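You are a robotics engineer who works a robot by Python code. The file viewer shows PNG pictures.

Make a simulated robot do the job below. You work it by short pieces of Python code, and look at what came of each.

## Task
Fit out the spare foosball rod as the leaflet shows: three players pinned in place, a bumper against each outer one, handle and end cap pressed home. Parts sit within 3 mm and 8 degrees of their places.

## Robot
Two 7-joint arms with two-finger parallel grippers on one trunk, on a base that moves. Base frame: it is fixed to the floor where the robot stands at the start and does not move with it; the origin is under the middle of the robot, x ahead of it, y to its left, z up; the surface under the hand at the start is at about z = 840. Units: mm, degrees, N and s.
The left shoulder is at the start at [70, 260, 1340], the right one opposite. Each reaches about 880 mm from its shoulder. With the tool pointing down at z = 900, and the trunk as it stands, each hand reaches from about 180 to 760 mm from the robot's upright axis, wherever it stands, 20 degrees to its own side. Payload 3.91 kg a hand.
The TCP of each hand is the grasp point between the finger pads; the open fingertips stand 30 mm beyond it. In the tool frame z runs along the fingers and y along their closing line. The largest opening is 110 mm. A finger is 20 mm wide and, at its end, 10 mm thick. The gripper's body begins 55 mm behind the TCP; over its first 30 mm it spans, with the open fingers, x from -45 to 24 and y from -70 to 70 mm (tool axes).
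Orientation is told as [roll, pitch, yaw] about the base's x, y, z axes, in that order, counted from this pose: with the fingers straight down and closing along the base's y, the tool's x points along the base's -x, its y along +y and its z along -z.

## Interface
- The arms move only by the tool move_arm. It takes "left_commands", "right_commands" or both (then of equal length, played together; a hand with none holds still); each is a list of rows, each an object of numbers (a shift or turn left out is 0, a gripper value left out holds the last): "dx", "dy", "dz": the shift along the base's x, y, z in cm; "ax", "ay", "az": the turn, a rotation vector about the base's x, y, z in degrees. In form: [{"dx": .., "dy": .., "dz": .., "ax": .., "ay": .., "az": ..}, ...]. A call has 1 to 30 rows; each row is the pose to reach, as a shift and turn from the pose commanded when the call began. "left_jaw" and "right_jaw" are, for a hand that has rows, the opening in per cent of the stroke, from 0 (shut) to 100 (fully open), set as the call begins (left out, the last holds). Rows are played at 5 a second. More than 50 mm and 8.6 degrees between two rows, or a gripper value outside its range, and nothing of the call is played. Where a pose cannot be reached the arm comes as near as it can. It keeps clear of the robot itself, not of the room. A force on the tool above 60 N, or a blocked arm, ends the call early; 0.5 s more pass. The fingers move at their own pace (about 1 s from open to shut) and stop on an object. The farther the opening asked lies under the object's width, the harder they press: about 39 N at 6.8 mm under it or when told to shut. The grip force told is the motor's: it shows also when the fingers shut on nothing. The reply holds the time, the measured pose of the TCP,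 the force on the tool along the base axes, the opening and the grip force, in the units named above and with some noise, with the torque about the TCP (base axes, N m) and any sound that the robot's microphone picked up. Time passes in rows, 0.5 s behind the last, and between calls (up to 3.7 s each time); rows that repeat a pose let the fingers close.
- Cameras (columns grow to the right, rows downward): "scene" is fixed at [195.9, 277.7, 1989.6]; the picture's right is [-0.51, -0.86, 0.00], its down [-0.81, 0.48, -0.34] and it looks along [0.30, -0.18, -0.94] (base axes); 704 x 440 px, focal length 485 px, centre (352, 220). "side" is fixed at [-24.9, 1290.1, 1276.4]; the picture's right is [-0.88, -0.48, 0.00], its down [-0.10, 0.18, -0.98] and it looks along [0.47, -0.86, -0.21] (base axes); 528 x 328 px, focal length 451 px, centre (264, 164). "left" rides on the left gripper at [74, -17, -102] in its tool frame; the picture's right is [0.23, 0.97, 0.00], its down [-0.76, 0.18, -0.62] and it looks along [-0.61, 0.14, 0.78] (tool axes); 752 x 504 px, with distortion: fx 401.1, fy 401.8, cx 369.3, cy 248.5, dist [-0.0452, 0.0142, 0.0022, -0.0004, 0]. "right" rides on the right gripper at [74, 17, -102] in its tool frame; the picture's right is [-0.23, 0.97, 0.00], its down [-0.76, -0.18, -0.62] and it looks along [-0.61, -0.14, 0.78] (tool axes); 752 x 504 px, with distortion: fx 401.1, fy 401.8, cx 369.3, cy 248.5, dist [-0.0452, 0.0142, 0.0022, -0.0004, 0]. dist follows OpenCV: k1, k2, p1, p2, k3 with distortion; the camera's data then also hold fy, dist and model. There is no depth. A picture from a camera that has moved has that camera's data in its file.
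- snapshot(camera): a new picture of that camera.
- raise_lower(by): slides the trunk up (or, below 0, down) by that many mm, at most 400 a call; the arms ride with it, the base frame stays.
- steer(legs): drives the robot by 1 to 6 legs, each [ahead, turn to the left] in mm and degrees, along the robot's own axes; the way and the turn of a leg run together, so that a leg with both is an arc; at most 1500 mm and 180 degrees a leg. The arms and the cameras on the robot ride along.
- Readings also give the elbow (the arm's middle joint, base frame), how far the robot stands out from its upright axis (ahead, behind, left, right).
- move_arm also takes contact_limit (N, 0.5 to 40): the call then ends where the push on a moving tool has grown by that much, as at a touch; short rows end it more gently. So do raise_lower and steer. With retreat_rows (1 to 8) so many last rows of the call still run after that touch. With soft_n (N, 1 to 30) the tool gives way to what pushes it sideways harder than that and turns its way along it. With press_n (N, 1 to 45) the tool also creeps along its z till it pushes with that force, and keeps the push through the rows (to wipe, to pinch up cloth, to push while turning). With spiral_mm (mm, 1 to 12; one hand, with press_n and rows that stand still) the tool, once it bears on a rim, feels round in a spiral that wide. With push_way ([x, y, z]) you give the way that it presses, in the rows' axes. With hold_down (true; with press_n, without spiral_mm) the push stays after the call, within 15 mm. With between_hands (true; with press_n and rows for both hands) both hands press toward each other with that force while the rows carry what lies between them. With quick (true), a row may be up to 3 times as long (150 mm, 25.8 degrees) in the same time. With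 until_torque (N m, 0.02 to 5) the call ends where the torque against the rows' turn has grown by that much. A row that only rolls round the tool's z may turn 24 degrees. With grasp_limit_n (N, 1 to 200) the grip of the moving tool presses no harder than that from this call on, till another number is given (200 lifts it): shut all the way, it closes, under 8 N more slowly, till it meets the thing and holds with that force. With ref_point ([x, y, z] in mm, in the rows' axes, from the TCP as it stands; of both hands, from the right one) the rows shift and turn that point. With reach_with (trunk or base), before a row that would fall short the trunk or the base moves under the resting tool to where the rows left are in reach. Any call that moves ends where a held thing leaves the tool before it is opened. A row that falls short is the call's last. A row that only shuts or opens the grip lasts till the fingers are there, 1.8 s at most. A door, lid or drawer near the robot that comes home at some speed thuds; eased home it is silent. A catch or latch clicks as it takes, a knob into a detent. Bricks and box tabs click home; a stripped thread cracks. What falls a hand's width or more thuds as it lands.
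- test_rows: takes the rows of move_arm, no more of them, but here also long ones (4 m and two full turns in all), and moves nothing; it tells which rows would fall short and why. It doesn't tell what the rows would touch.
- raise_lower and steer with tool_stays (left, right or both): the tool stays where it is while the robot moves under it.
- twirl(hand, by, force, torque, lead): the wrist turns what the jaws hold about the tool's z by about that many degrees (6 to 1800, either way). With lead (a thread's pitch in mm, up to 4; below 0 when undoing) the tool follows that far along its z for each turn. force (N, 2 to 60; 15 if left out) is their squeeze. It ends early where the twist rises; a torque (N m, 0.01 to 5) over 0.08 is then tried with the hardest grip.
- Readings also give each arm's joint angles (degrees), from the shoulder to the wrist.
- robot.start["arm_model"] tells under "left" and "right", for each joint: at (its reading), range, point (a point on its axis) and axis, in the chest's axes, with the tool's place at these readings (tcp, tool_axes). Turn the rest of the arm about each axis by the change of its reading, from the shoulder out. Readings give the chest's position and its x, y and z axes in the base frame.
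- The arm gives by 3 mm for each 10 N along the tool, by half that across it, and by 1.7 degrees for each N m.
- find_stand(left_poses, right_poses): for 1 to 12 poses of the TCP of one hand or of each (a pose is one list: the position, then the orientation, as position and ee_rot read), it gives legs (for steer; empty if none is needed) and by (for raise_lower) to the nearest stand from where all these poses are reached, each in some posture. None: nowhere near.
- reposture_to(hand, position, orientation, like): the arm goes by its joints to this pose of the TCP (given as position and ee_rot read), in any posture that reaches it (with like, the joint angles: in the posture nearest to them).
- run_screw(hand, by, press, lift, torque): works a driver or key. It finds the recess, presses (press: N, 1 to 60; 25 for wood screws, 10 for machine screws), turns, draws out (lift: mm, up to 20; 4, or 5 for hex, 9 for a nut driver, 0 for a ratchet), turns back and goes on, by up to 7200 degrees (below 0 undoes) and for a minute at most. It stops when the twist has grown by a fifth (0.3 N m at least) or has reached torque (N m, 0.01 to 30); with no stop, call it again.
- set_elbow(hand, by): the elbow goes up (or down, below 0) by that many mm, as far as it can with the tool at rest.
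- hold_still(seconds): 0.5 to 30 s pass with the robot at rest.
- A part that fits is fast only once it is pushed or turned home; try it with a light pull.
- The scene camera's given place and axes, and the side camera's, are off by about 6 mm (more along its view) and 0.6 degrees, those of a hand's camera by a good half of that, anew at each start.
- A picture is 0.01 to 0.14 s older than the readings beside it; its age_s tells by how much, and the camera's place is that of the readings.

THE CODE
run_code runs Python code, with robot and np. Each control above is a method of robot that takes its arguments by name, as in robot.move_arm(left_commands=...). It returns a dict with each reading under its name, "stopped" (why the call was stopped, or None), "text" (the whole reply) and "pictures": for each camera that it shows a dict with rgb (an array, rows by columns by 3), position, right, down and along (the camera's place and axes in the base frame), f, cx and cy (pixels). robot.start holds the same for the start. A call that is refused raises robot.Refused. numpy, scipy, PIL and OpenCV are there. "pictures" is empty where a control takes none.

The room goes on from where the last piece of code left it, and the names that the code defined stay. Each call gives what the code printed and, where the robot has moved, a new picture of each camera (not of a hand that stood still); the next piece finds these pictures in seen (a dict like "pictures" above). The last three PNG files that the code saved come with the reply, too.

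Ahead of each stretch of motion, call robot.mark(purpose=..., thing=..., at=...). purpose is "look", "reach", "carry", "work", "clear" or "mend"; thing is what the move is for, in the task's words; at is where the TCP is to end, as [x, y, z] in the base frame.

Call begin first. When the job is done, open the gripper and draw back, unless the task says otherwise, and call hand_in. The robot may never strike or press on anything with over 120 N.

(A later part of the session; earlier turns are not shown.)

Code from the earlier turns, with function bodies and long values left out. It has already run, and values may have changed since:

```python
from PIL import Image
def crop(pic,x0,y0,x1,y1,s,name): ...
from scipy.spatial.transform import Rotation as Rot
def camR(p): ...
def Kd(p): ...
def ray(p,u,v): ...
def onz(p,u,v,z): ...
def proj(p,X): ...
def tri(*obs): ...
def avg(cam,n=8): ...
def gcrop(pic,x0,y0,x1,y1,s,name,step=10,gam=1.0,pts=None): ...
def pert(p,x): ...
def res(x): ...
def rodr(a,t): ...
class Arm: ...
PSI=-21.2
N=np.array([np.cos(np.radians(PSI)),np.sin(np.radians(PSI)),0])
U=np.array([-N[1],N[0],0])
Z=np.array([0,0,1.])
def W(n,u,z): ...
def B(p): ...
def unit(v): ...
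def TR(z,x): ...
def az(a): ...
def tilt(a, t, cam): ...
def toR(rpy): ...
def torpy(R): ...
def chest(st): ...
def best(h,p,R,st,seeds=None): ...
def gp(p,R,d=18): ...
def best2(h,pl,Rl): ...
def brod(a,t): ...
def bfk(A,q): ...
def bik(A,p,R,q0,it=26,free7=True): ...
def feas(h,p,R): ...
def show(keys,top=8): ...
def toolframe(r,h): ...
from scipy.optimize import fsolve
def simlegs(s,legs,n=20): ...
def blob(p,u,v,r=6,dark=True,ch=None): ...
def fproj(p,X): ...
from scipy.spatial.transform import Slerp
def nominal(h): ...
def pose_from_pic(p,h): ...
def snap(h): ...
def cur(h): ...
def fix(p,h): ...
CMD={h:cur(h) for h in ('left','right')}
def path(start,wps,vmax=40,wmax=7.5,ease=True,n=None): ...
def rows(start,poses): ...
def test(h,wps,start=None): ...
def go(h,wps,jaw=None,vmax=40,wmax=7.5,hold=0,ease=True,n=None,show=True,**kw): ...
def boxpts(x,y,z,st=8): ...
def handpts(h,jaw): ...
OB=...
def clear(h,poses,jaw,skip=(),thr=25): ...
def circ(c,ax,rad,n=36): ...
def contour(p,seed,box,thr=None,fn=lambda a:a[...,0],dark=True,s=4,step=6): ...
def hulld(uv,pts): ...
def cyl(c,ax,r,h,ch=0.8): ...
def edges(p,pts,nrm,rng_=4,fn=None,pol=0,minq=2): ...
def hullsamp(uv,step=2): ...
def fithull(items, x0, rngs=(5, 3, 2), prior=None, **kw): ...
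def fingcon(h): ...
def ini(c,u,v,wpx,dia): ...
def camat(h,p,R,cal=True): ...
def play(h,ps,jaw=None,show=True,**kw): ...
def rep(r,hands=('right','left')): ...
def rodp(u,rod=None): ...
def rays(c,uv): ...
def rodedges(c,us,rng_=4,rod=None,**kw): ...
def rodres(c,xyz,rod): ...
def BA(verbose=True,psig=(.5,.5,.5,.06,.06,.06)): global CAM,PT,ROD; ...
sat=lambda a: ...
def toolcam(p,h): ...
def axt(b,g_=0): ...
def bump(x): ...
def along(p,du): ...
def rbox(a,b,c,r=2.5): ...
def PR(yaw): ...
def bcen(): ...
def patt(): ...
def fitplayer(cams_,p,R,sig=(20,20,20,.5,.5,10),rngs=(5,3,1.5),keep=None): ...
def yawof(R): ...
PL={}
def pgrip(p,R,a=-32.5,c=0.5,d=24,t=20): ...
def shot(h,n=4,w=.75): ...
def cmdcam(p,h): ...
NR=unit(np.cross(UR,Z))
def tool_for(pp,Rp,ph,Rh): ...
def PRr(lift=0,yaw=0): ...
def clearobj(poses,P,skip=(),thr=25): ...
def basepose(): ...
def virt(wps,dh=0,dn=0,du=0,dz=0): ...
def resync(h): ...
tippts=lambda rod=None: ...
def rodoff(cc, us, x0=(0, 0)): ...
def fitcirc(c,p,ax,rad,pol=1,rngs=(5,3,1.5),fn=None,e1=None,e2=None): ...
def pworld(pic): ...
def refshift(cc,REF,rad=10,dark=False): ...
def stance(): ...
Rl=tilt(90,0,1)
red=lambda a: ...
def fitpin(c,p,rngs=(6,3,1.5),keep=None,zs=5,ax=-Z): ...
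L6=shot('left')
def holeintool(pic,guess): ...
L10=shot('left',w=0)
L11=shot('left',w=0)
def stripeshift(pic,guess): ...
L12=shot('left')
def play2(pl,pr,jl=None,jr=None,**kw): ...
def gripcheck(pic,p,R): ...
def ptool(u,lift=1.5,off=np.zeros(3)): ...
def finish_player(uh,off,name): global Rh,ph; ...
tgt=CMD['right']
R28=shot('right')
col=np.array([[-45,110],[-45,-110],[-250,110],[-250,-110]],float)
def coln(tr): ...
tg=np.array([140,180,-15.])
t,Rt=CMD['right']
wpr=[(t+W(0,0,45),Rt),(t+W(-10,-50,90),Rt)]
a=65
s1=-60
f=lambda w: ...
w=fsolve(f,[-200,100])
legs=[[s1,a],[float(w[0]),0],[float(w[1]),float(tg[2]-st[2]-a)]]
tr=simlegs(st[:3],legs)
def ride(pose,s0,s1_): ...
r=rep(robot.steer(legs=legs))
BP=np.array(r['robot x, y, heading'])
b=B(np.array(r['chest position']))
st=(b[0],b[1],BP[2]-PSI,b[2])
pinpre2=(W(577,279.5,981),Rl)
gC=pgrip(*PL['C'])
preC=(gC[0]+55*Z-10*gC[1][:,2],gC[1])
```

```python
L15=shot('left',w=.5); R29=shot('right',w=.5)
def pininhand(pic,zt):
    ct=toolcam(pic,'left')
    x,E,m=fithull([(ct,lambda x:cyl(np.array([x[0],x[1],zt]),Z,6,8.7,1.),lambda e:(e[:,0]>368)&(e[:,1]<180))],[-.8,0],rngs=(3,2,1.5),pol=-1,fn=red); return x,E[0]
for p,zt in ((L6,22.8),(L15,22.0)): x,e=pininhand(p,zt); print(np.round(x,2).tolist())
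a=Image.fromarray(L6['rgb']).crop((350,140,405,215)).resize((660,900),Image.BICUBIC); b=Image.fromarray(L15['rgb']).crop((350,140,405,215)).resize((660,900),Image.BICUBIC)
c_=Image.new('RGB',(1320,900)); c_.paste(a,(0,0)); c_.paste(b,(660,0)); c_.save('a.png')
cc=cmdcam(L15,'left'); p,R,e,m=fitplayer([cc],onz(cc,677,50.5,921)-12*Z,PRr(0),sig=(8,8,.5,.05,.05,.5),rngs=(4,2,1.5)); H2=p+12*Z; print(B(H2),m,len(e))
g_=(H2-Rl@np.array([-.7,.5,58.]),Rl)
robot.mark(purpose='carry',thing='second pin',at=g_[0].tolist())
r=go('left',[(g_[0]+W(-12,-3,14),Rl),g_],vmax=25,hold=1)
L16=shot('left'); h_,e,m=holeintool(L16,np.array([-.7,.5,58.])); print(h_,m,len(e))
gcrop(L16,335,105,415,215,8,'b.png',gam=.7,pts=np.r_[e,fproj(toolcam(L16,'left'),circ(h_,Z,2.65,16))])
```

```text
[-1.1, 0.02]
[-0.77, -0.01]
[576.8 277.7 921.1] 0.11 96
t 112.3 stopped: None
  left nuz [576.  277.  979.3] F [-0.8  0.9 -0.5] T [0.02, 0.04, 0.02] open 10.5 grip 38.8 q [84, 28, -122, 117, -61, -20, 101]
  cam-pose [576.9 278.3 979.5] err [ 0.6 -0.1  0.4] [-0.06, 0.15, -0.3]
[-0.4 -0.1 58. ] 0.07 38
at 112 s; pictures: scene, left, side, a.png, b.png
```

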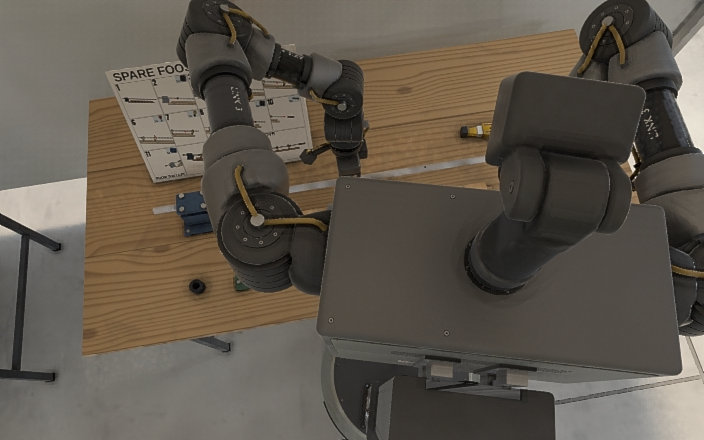

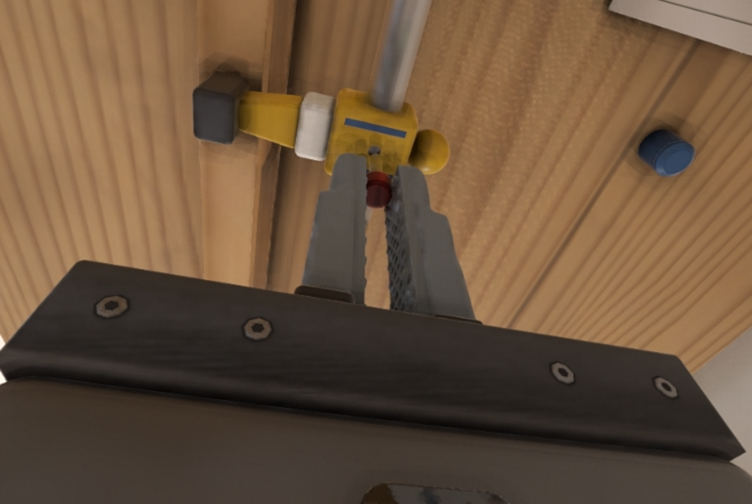

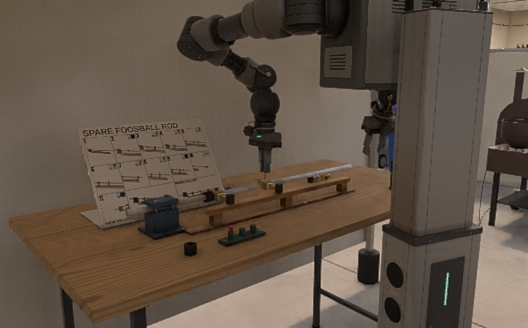

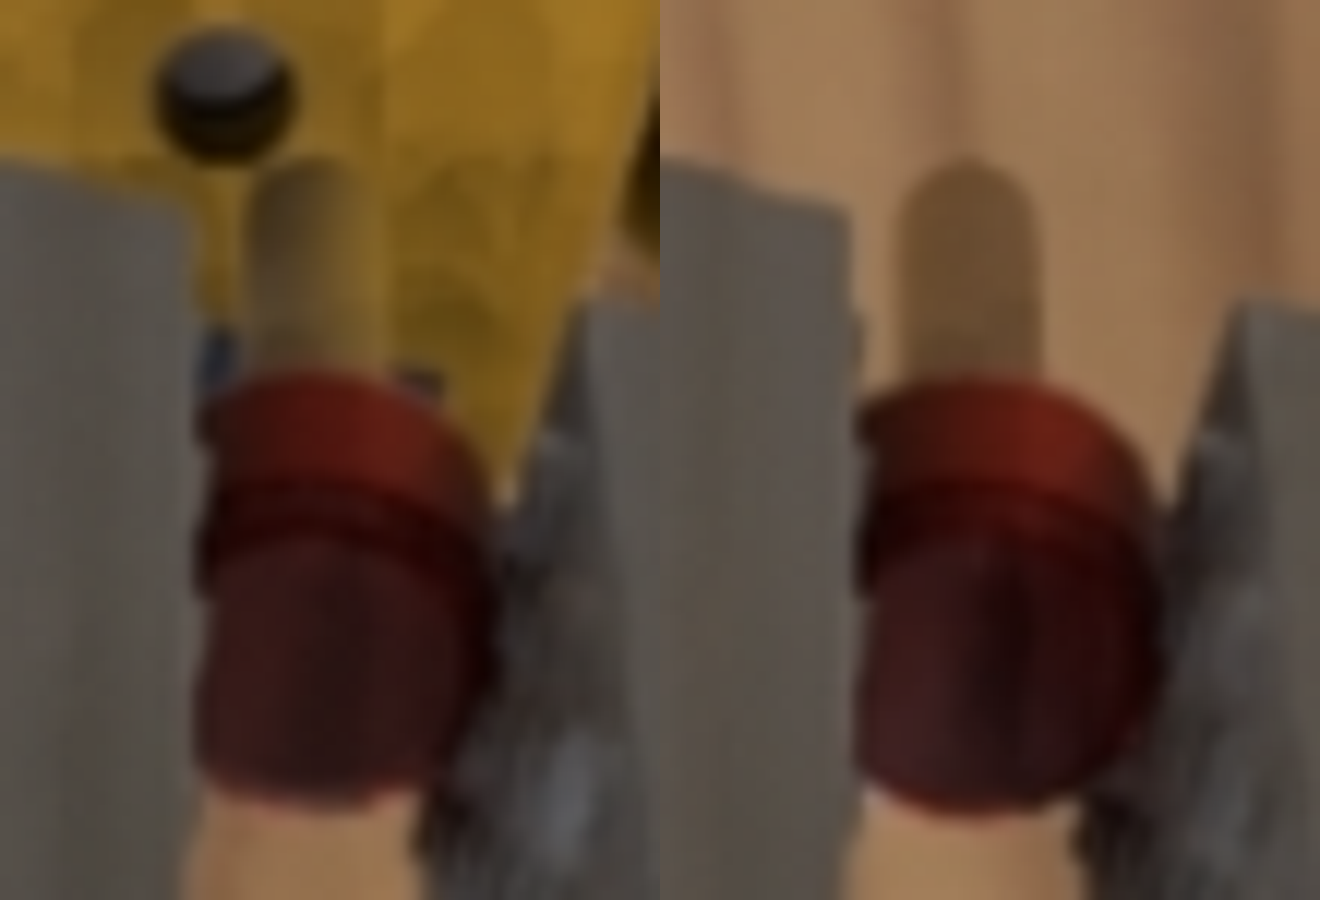

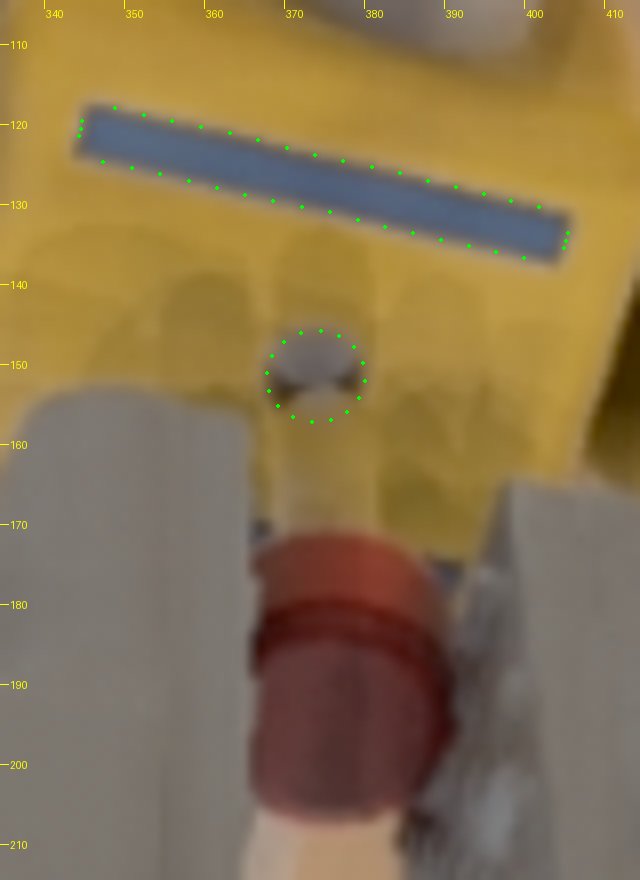

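```python
def drive_pin(name,d=(0,0),depth=16.5):
    t,_=CMD['left']; t=t+Rl@np.array([d[0],d[1],0])
    robot.mark(purpose='work',thing=name+' pressed home',at=(t-26*Z).tolist())
    r=go('left',[(t-1*Z,Rl),(t-depth*Z,Rl)],vmax=2.5,ease=False,hold=0,contact_limit=7)
    if r['stopped']: return r,False
    r=go('left',[(t-(depth+22)*Z,Rl)],vmax=2,ease=False,hold=1,contact_limit=22)
    return r,'snap' in r['text']
r,ok=drive_pin('second pin',(0,-.3)); print(ok)
L17=shot('left',w=0); h_,e,m=stripeshift(L17,np.array([-.8,.4,32.])); print(np.round(h_,2).tolist(),m,len(e)); gcrop(L17,325,115,425,225,8,'b.png',gam=.7,pts=e)
```

```text
t 114.1 stopped: None
  left nuz [575.2 276.9 964.3] F [ 1.9 -0.2  3.7] T [-0.03, -0.04, -0.01] open 10.5 grip 38.3 q [82, 28, -122, 115, -60, -21, 99]
  cam-pose [577.6 277.9 963.6] err [ 1.6 -0.4  1. ] [-0.08, -0.16, -0.22]
t 117.0 stopped: stopped in row 12 (left hand): the force on the tool changed by as much as was asked; the commanded pose now lies on the row's line, as far along as the tool got
  left nuz [577.1 277.9 952.4] F [ 1.  -0.1  2.4] T [0.08, -0.02, -0.05] open 10.5 grip 38.9 q [80, 28, -122, 113, -59, -22, 98]
  text ["stopped in row 12 (left hand): the force on the tool changed by as much as was asked; the commanded pose now lies on the row's line, as far along as the tool got"]
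  cam-pose [576.3 277.  951.9] err [ 0.3 -1.4 11.3] [-0.03, -0.02, -0.29]
False
[-0.8, 0.38, 32.32] 0.07 18
at 117 s; pictures: scene, left, side, b.png
```

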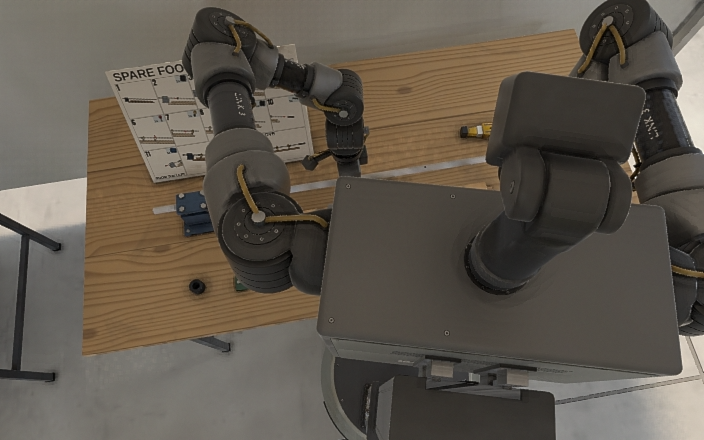

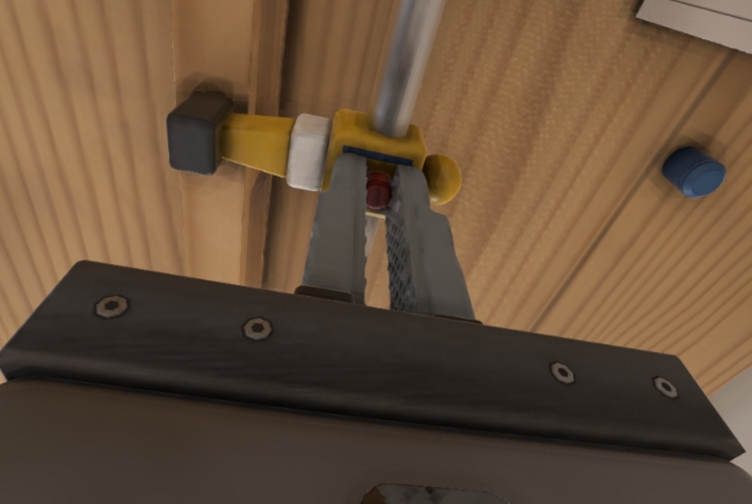

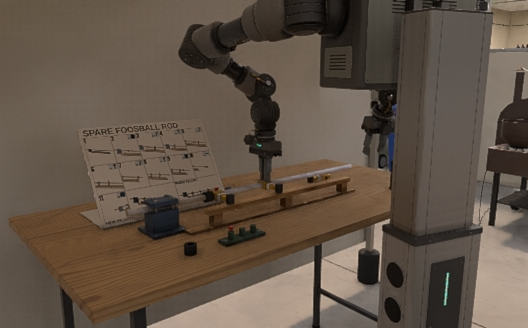

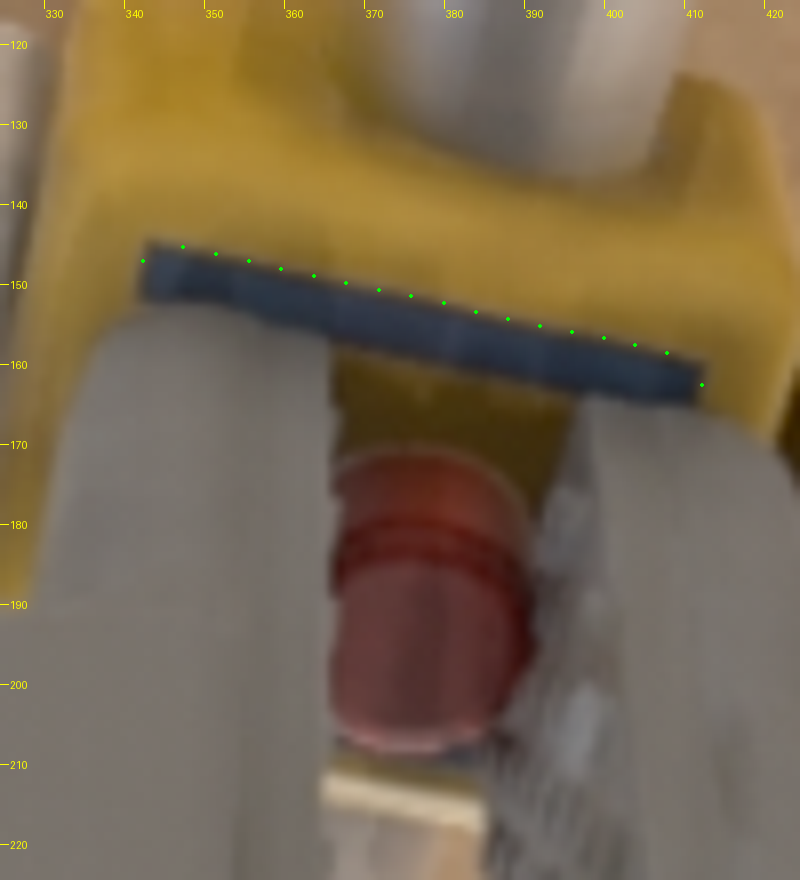

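```python
resync('left'); t,_=CMD['left']; CMD['left']=(t,Rl)
r=go('left',[(t-15*Z,Rl)],vmax=2,ease=False,hold=1,contact_limit=34)
L18=shot('left',w=0); h_,e,m=stripeshift(L18,np.array([-.8,.4,32.])); print(np.round(h_,2).tolist(),m,len(e)); gcrop(L18,325,115,425,225,8,'b.png',gam=.7,pts=e)
for p in (L10,L11,L17,L18): print(np.round(pininhand(p,22.0)[0],2).tolist(),np.round(stripeshift(p,np.array([-.8,.4,32.]))[0],2).tolist())
```

```text
t 119.2 stopped: stopped in row 8 (left hand): the force on the tool changed by as much as was asked; the commanded pose now lies on the row's line, as far along as the tool got
  left nuz [577.5 277.8 952.4] F [1.4 0.2 2.7] T [-0.02, -0.07, -0.03] open 10.5 grip 38.5 q [80, 28, -122, 113, -59, -21, 98]
  text ["stopped in row 8 (left hand): the force on the tool changed by as much as was asked; the commanded pose now lies on the row's line, as far along as the tool got"]
  cam-pose [578.5 278.6 952.7] err [ 1.9  1.2 15.5] [-0.01, 0.17, -0.36]
[-0.8, 0.36, 32.31] 0.08 18
[-0.89, 0.4] [-0.8, 0.37, 32.04]
[-0.74, 0.25] [-0.8, 0.36, 32.02]
[-0.75, 0.28] [-0.8, 0.38, 32.32]
[-0.75, 0.15] [-0.8, 0.36, 32.31]
at 119 s; pictures: scene, side, b.png
```

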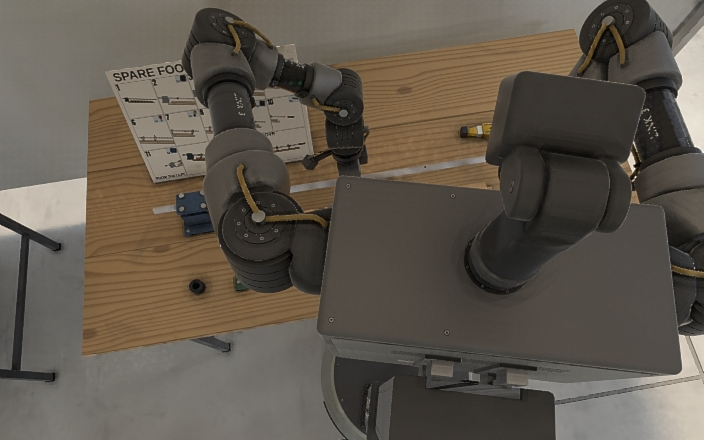

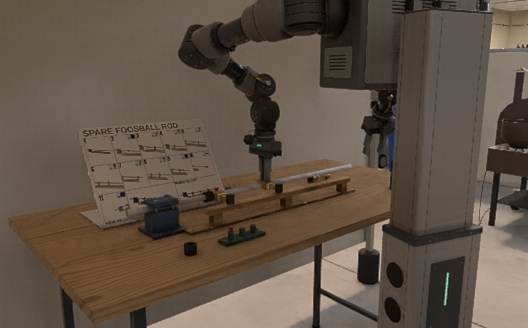

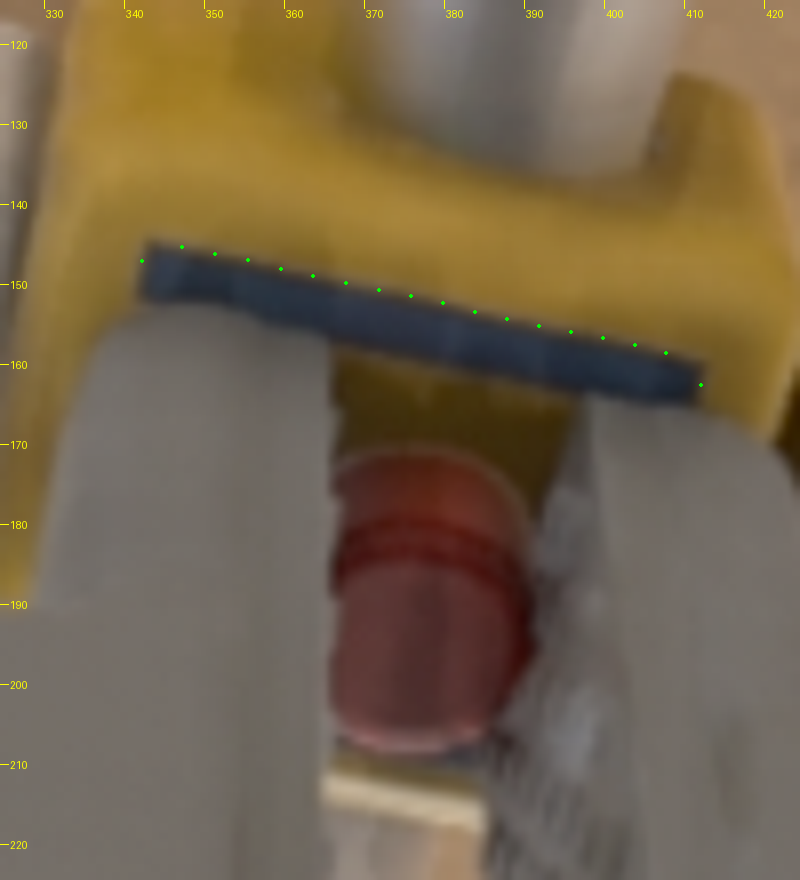

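```python
resync('left'); t,_=CMD['left']; CMD['left']=(t,Rl)
robot.mark(purpose='work',thing='second pin, light pull',at=(t+3*Z).tolist())
r=go('left',[(t+3.3*Z,Rl)],hold=3)
L19=shot('left',w=0); print(np.round(pininhand(L19,22.0)[0],2).tolist(),np.round(stripeshift(L19,np.array([-.8,.4,32.]))[0],2).tolist())
d=np.abs(L19['rgb'].astype(float)-L18['rgb']).mean(2); Image.fromarray(np.clip(d*8,0,255).astype(np.uint8)[:320]).resize((1504,640)).save('a.png')
```

```text
t 120.2 stopped: None
  left nuz [575.3 276.8 952.4] Fm [ 0.6 -0.7 -1.8] T [-0.01, -0.04, 0.02] open 10.5 grip 38.3 q [80, 28, -121, 114, -59, -22, 98]
  cam-pose [576.6 278.6 954. ] err [-1.4  0.4 -1.9] [-0.09, 0.13, -0.19]
[-0.82, 0.05] [-0.8, 0.36, 32.31]
at 120 s; pictures: scene, side, a.png
```

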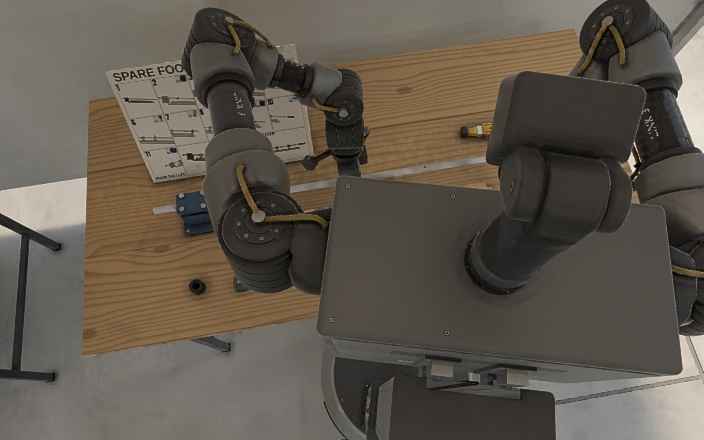

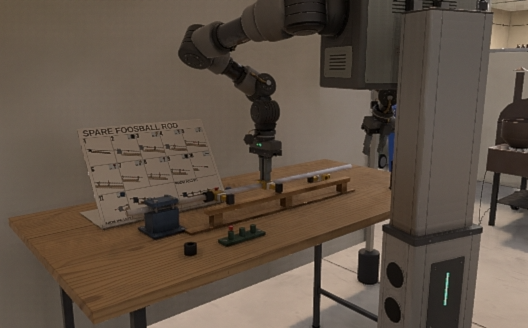

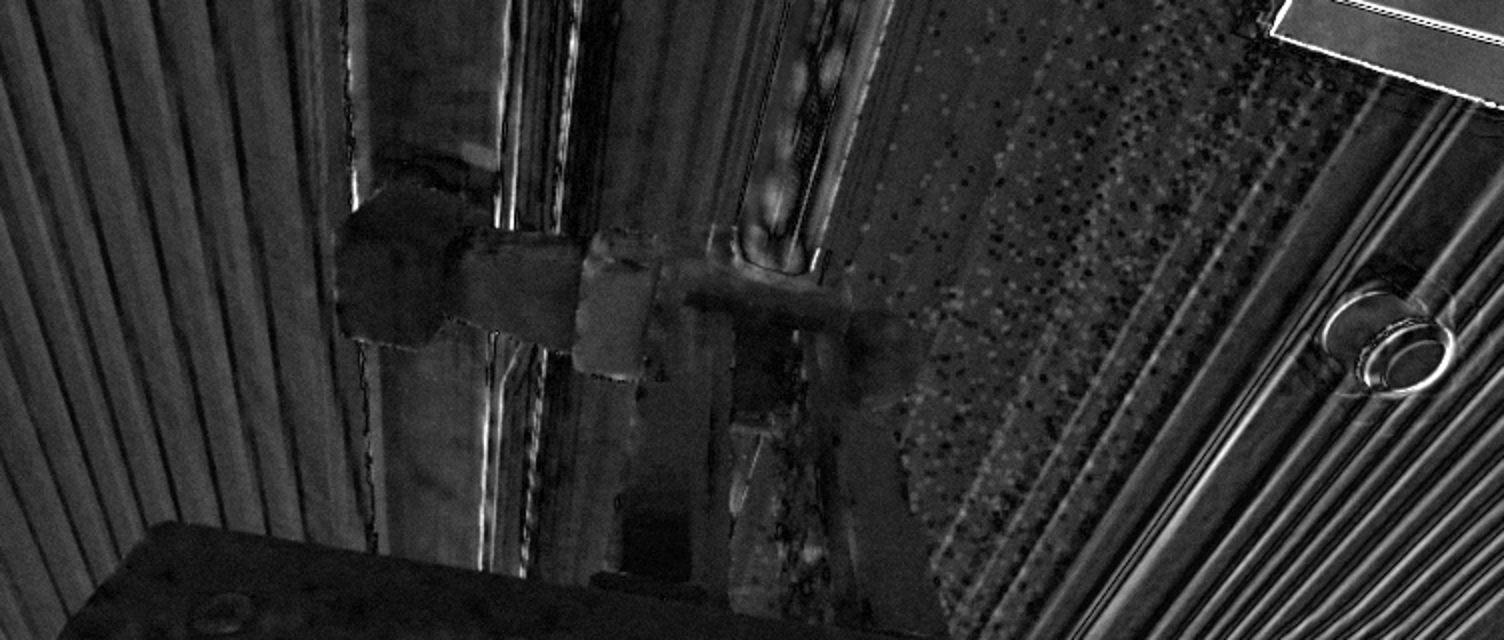

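```python
t,_=CMD['left']
r=go('left',[(t+1.9*Z,Rl)],hold=3)
L20=shot('left',w=0); print(np.round(pininhand(L20,22.0)[0],2).tolist(),np.round(stripeshift(L20,np.array([-.8,.4,32.]))[0],2).tolist())
for dz in (0,30,50):
    print(dz); test('right',virt([(preC[0]+40*Z,preC[1]),preC,gC,(gC[0]+70*Z,gC[1]),ptool(-192,1.5,14*Z),ptool(-180),ptool(-50),ptool(50),ptool(100)],dz=-dz))
for tl_ in (10,5):
    g_=pgrip(*PL['C'],t=tl_); print(tl_); test('right',[(g_[0]+100*Z,g_[1]),(g_[0]+50*Z,g_[1]),g_])
```

```text
t 121.0 stopped: None
  left nuz [576.6 277.2 954.6] Fm [-0.5 -1.1 -7.6] T [-0.01, 0.03, -0.04] open 10.5 grip 38.9 q [80, 28, -121, 114, -59, -21, 98]
  cam-pose [574.9 277.5 953.4] err [-3.1 -0.7 -4.3] [-0.06, 0.28, -0.25]
[-0.71, 0.25] [-0.8, 0.24, 33.02]
0
right hand would fall short: row 4 (row 4: joint 2, 3 at its end (1 is at the shoulder); short by 28.0 mm and 0.0 degrees; another posture of the arm reaches the last pose; with reach_with the robot looks for a place from which the rows are in reach)
30
every row is in reach
50
every row is in reach
10
every row is in reach
5
every row is in reach
at 121 s; pictures: scene, side
```

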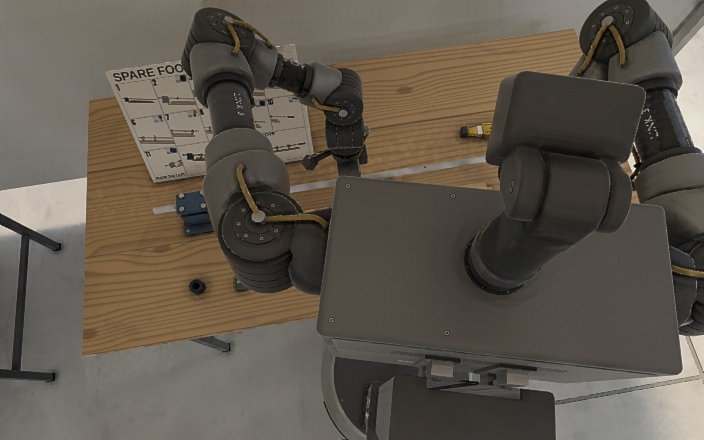

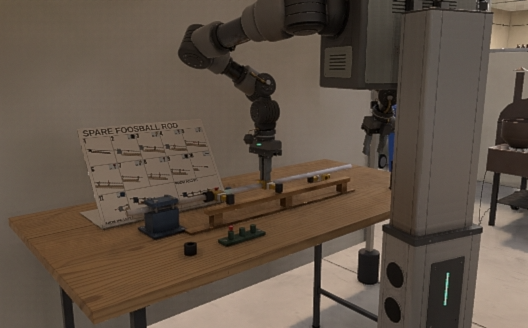

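```python
t,_=CMD['left']
robot.mark(purpose='work',thing='second pin pressed home',at=(t-5*Z).tolist())
r=go('left',[(t+W(-1.3,0,-5),Rl),(t+W(-1.3,0,-18),Rl)],vmax=2.5,ease=False,hold=1,contact_limit=30)
L21=shot('left',w=0); print(np.round(pininhand(L21,22.0)[0],2).tolist(),np.round(stripeshift(L21,np.array([-.8,.4,32.]))[0],2).tolist())
```

```text
t 123.2 stopped: stopped in row 9 (left hand): the force on the tool changed by as much as was asked; the commanded pose now lies on the row's line, as far along as the tool got
  left nuz [576.4 275.9 951.5] F [-0.9 -0.5  2.2] T [-0.01, 0.05, 0.02] open 10.5 grip 38.6 q [80, 28, -121, 113, -60, -22, 97]
  text ["stopped in row 9 (left hand): the force on the tool changed by as much as was asked; the commanded pose now lies on the row's line, as far along as the tool got"]
  cam-pose [577.9 277.8 952.3] err [ 1.2 -0.4 12.6] [-0.0, 0.06, -0.34]
[-0.72, 0.13] [-0.8, 0.4, 32.31]
at 123 s; pictures: scene, side
```

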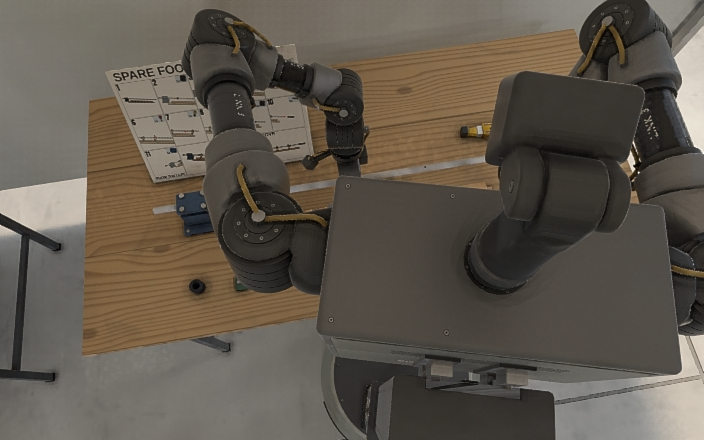

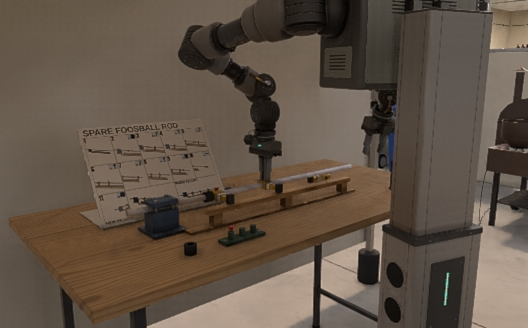

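```python
resync('left'); t,_=CMD['left']; CMD['left']=(t,Rl)
robot.mark(purpose='mend',thing='second pin pressed home',at=t.tolist())
r=go('left',[(t,Rl)],jaw=18,hold=0)
r=go('left',[(t+3.2*Z,Rl)],hold=0)
r=go('left',[CMD['left']],jaw=0,hold=2)
def rel(pic):
    # image rows of the head's lower rim and of the stripe's far edge, in the middle column
    e1,_=edges(pic,np.array([[375.5,171.],[374.5,171.],[376.5,171.]]),np.array([[0,-1.]]*3),7,fn=red,pol=-1)
    e2,_=edges(pic,np.array([[u,e1[0,1]-19] for u in (374.5,375.5,376.5)]),np.array([[0,-1.]]*3),3.5,fn=lambda a:a[...,0],pol=1)
    return np.round([e1[:,1].mean(),e2[:,1].mean(),e1[:,1].mean()-e2[:,1].mean()],2).tolist()
L22=shot('left',w=0)
t,_=CMD['left']; r=go('left',[(t-15*Z,Rl)],vmax=2,ease=False,hold=1,contact_limit=28)
L23=shot('left',w=0)
for n_,p in (('pin1',L10),('pin2',L21),('regrip',L22),('pressed',L23)): print(n_,rel(p))
gcrop(L23,325,115,425,225,8,'b.png',gam=.7)
```

```text
t 123.8 stopped: None
  left nuz [577.1 275.8 953.1] Fm [-0.3  0.1  2.9] T [-0.01, 0.03, -0.01] open 18.4 grip 0.1 q [80, 28, -121, 113, -60, -22, 97]
  cam-pose [577.3 275.8 953.2] err [ 0.2 -1.1  1.3] [0.02, 0.01, -0.3]
t 124.3 stopped: None
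  left nuz [578.6 278.5 954.9] F [ 0.6 -0.1  0.3] T [0.02, -0.02, 0.01] open 18.5 grip 0.0 q [80, 28, -121, 114, -60, -22, 98]
  cam-pose [579.  278.6 954.7] err [ 1.8  1.7 -0.3] [-0.01, -0.11, -0.38]
t 125.3 stopped: None
  left nuz [577.3 277.3 953.1] Fm [-1.  -0.1  0.2] T [-0.06, 0.06, -0.03] open 10.5 grip 38.5 q [80, 28, -121, 114, -60, -22, 98]
  cam-pose [577.1 278.9 953.6] err [-0.1  2.  -1.5] [-0.03, 0.01, -0.28]
t 127.5 stopped: stopped in row 9 (left hand): the force on the tool changed by as much as was asked; the commanded pose now lies on the row's line, as far along as the tool got
  left nuz [578.1 277.5 952.1] F [-2.8  1.4  0.9] T [0.03, 0.14, -0.01] open 10.5 grip 39.5 q [80, 28, -120, 113, -60, -21, 97]
  text ['heard: snap', "stopped in row 9 (left hand): the force on the tool changed by as much as was asked; the commanded pose now lies on the row's line, as far along as the tool got"]
  cam-pose [577.5 278.1 952.1] err [ 0.4  1.3 12. ] [0.1, 0.25, -0.4]
pin1 [171.22, 151.71, 19.51]
pin2 [170.63, 151.44, 19.19]
regrip [169.9, 151.33, 18.57]
pressed [170.53, 153.4, 17.13]
at 128 s; pictures: scene, side, b.png
```

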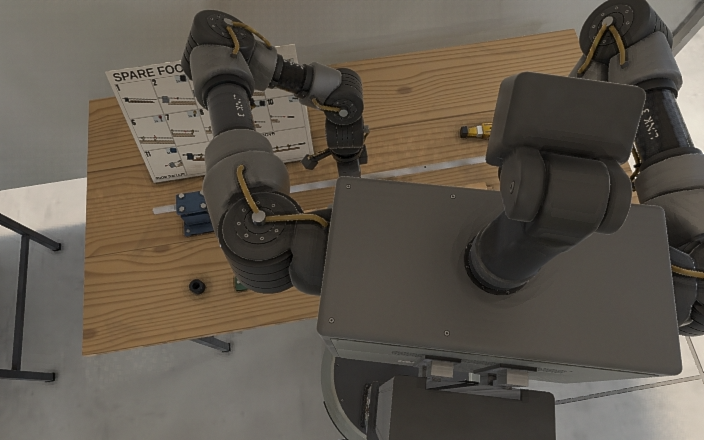

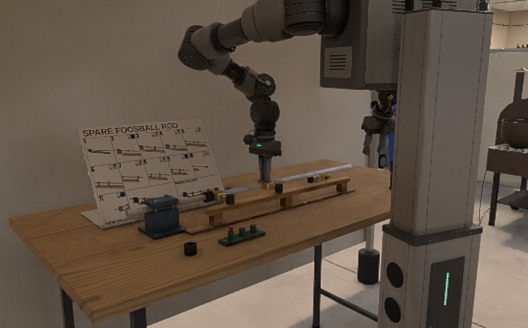

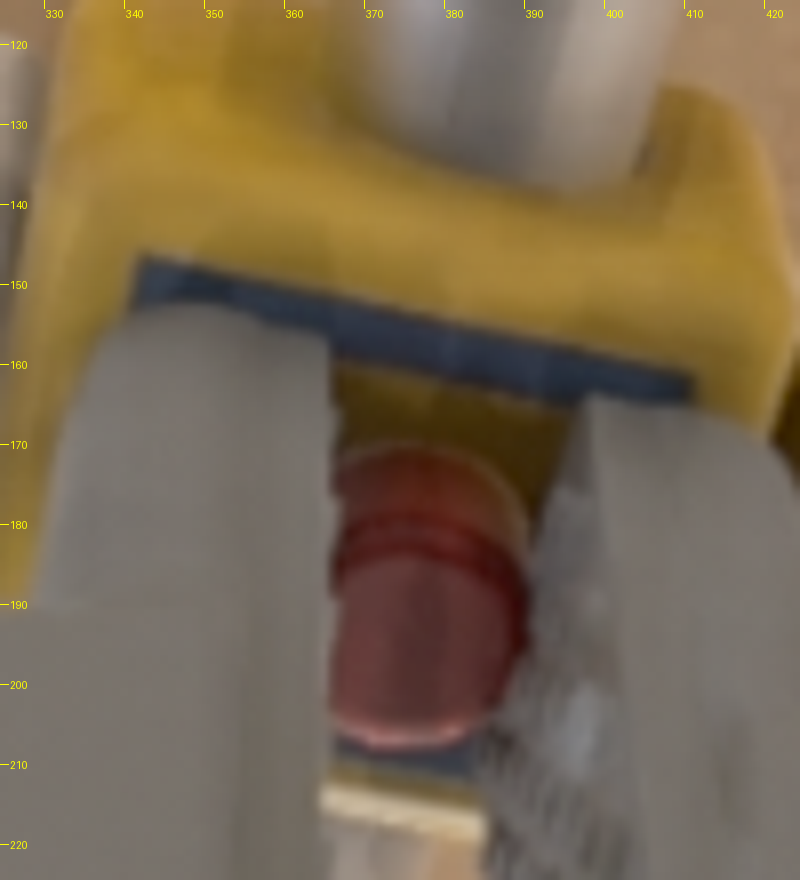

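```python
resync('left'); t,_=CMD['left']; CMD['left']=(t,Rl)
robot.mark(purpose='clear',thing='second pin',at=(t+30*Z).tolist())
r=go('left',[(t+.8*Z,Rl)],jaw=28,hold=1)
r=go('left',[(t+30*Z,Rl)],vmax=25)
L24=shot('left')
def pinheight(pic,uh):
    cc=cmdcam(pic,'left'); 
    pp,e2,m2=fitpin(cc,W(577.3,uh,930),rngs=(8,4,2,1.5),zs=1); uv=fproj(cc,pp)
    p,R,e,m=fitplayer([cc],W(pp@N,pp@U,909),PRr(0),sig=(8,8,.05,.05,.05,1),rngs=(4,2,1.5),keep=lambda e:(np.hypot(e[:,0]-uv[0],e[:,1]-uv[1]+3)>19)&(e[:,0]>343))
    top=p+12*Z
    x,E,m3=fithull([(cc,lambda x:cyl(top+Z*x[0]+NR*x[1],-Z,6,8.7,1.),None)],[9.5,0],rngs=(4,2,1.5),pol=-1,fn=red)
    print('head top over chest',np.round(x,2).tolist(),m,m3,len(e)); return np.r_[e,E[0]]
e=pinheight(L12,467.5); gcrop(L12,330,105,420,195,8,'a.png',gam=.7,pts=e); e=pinheight(L24,277.7); gcrop(L24,330,105,420,195,8,'b.png',gam=.7,pts=e)
```

```text
t 128.3 stopped: None
  left nuz [579.3 276.5 952.4] F [-0.7  0.2  0. ] T [0.01, -0.01, 0.02] open 28.4 grip 0.1 q [80, 28, -120, 113, -60, -21, 97]
  cam-pose [580.1 278.2 951.8] err [ 2.3  0.4 -1.1] [0.01, 0.17, -0.5]
t 129.2 stopped: None
  left nuz [579.8 276.8 980.4] F [-0.8  0.2 -0.1] T [0.0, 0.02, -0.01] open 28.4 grip 0.1 q [83, 29, -119, 117, -63, -20, 100]
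  cam-pose [579.3 277.2 979.5] err [ 1.5 -0.6 -2.6] [0.06, 0.24, -0.47]
head top over chest [9.97, -0.3] 0.17 0.3780940515377438 57
head top over chest [8.79, -0.35] 0.1 0.23472237914383243 57
at 129 s; pictures: scene, left, side, a.png, b.png
```

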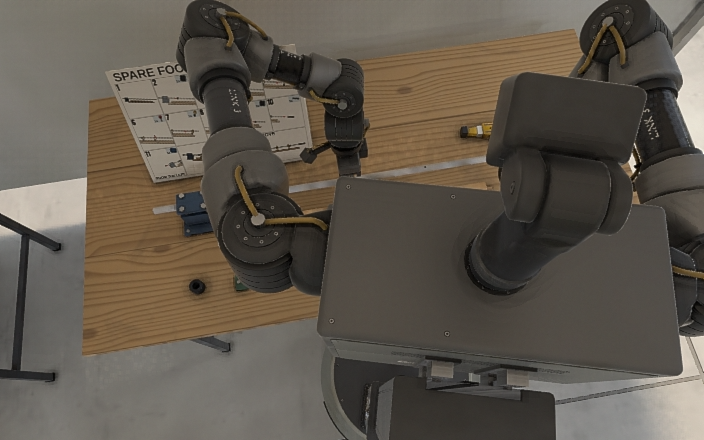

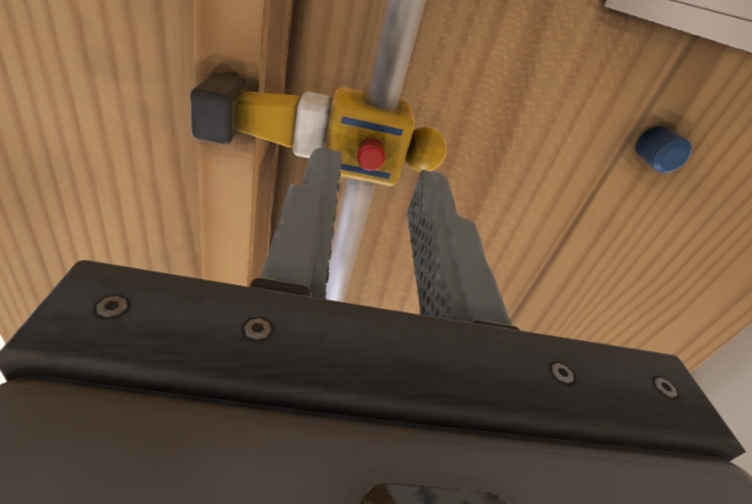

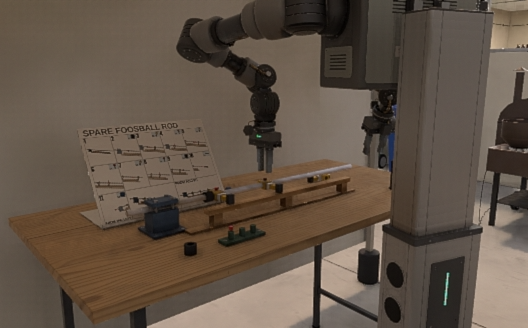

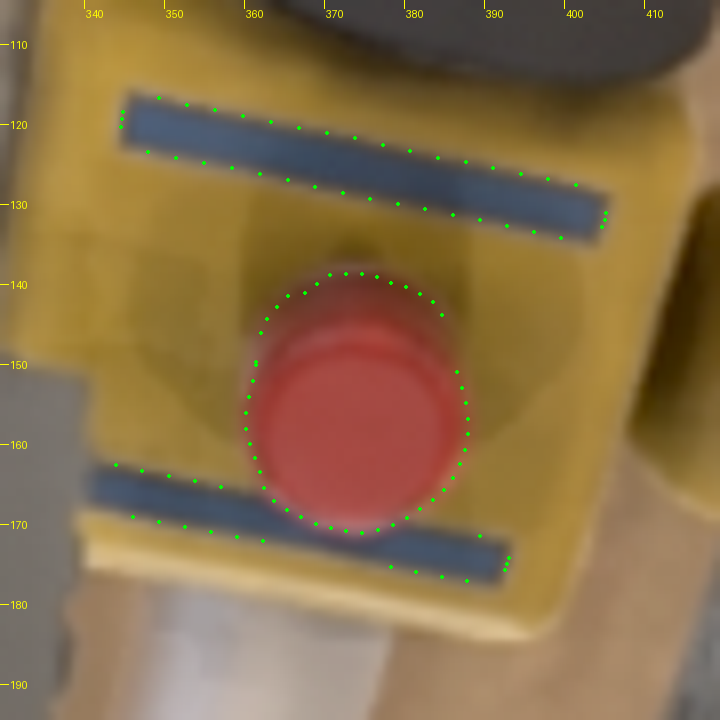

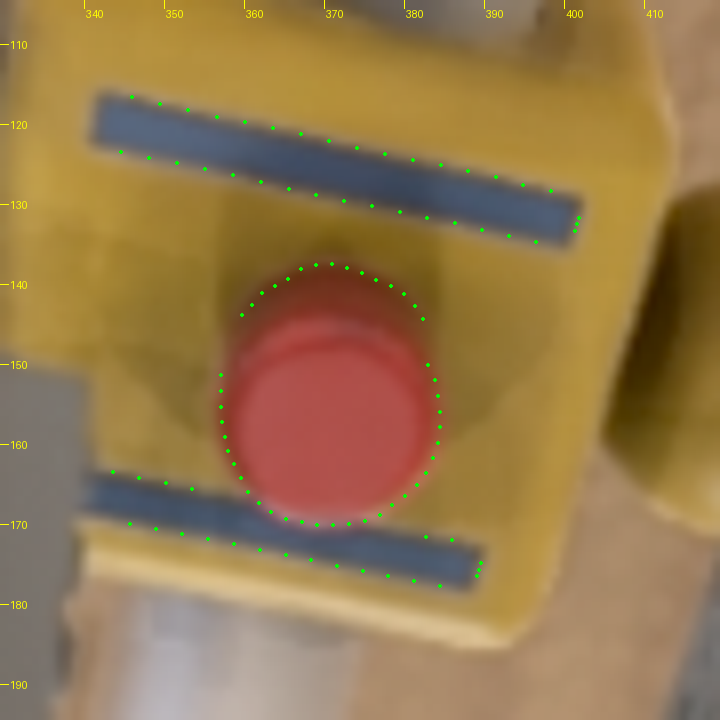

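```python
for tl_ in (17,15,13):
    g_=pgrip(*PL['C'],t=tl_,a=-33.5); print(tl_); test('right',[(g_[0]+100*Z,g_[1]),(g_[0]+50*Z,g_[1]),g_,(g_[0]-4*Z+3*N,g_[1])])
test('left',[(W(577.3,467.3,975),Rl),(W(577.3,467.3,952),Rl),(W(577.3,467.3,980),Rl),(W(450,540,975),Rl),(W(387,555,926),Rl),(W(387,555,903),Rl)])
OB['P2']=((504,614),(261,295),(895,930))
ps=path(CMD['left'],[(W(577.5,380,985),Rl),(W(577.3,467.3,970),Rl)],vmax=35); clear('left',ps,1)
```

```text
17
right hand would fall short: row 4, 5 (row 4: joint 3 at its end (1 is at the shoulder); short by 14.0 mm and 0.0 degrees; another posture of the arm reaches the last pose; with reach_with the robot looks for a place from which the rows are in reach)
15
right hand would fall short: row 4, 5 (row 4: joint 3 at its end (1 is at the shoulder); short by 5.0 mm and 0.0 degrees; another posture of the arm reaches the last pose; with reach_with the robot looks for a place from which the rows are in reach)
13
every row is in reach
every row is in reach
near: {('finger', 'P2'): (23.7, 0), ('finger', 'P1'): (9.0, 5), ('finger', 'rod'): (23.0, 5)} of 6
at 129 s; pictures: scene, side
```

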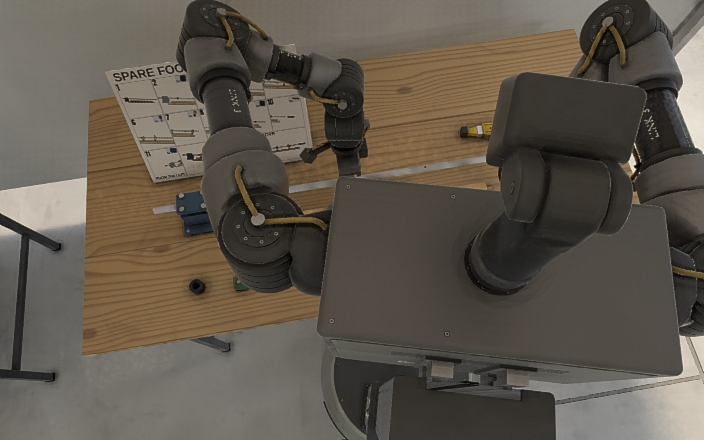

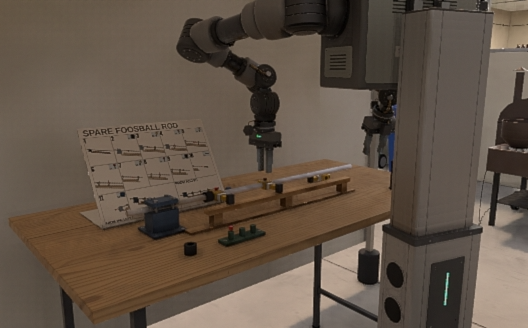

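```python
TL=12
gC=pgrip(*PL['C'],t=TL,a=-33); preC=(gC[0]+55*Z-10*gC[1][:,2],gC[1])
pr=path(CMD['right'],[(W(640,-68,1010),Slerp([0,1],Rot.from_matrix([CMD['right'][1],preC[1]]))(.8).as_matrix()),preC])
pl=path(CMD['left'],[(W(577,380,985),Rl),(W(576.5,467.3,970),Rl)],n=len(pr)); clear('right',pr,48); print(len(pr))
robot.mark(purpose='reach',thing='first pin and third player',at=W(576.5,467.3,961).tolist())
r=play2(pl,pr,jl=2)
L25=shot('left'); gcrop(L25,300,90,460,230,5,'a.png',gam=.7,pts=fproj(cmdcam(L25,'left'),circ(W(576.5,467.3,931),Z,6,16)))
R30=shot('right'); pC,RC,e,m=fitplayer([cmdcam(R30,'right')],*PL['C'],sig=(8,8,5,.05,.05,10),rngs=(7,4,2,1.5)); print(B(pC),yawof(RC),m)
```

```text
near: {} of 11
11
t 132.0 stopped: None
  right nuz [683.5 -74.2 940.7] F [-0.1  0.2  0.3] T [-0.0, 0.03, 0.0] open 48.0 grip 0.1 q [78, -8, -127, 46, -65, 8, 50]
  left nuz [578.6 466.4 969.3] F [-0.1  0.2 -0.1] T [0.03, 0.0, 0.01] open 0.0 grip 27.2 q [80, 61, -122, 120, -56, -23, 69]
[ 683.3 -117.9  853. ] -95.35014253462315 0.1
at 132 s; pictures: scene, right, left, side, a.png
```

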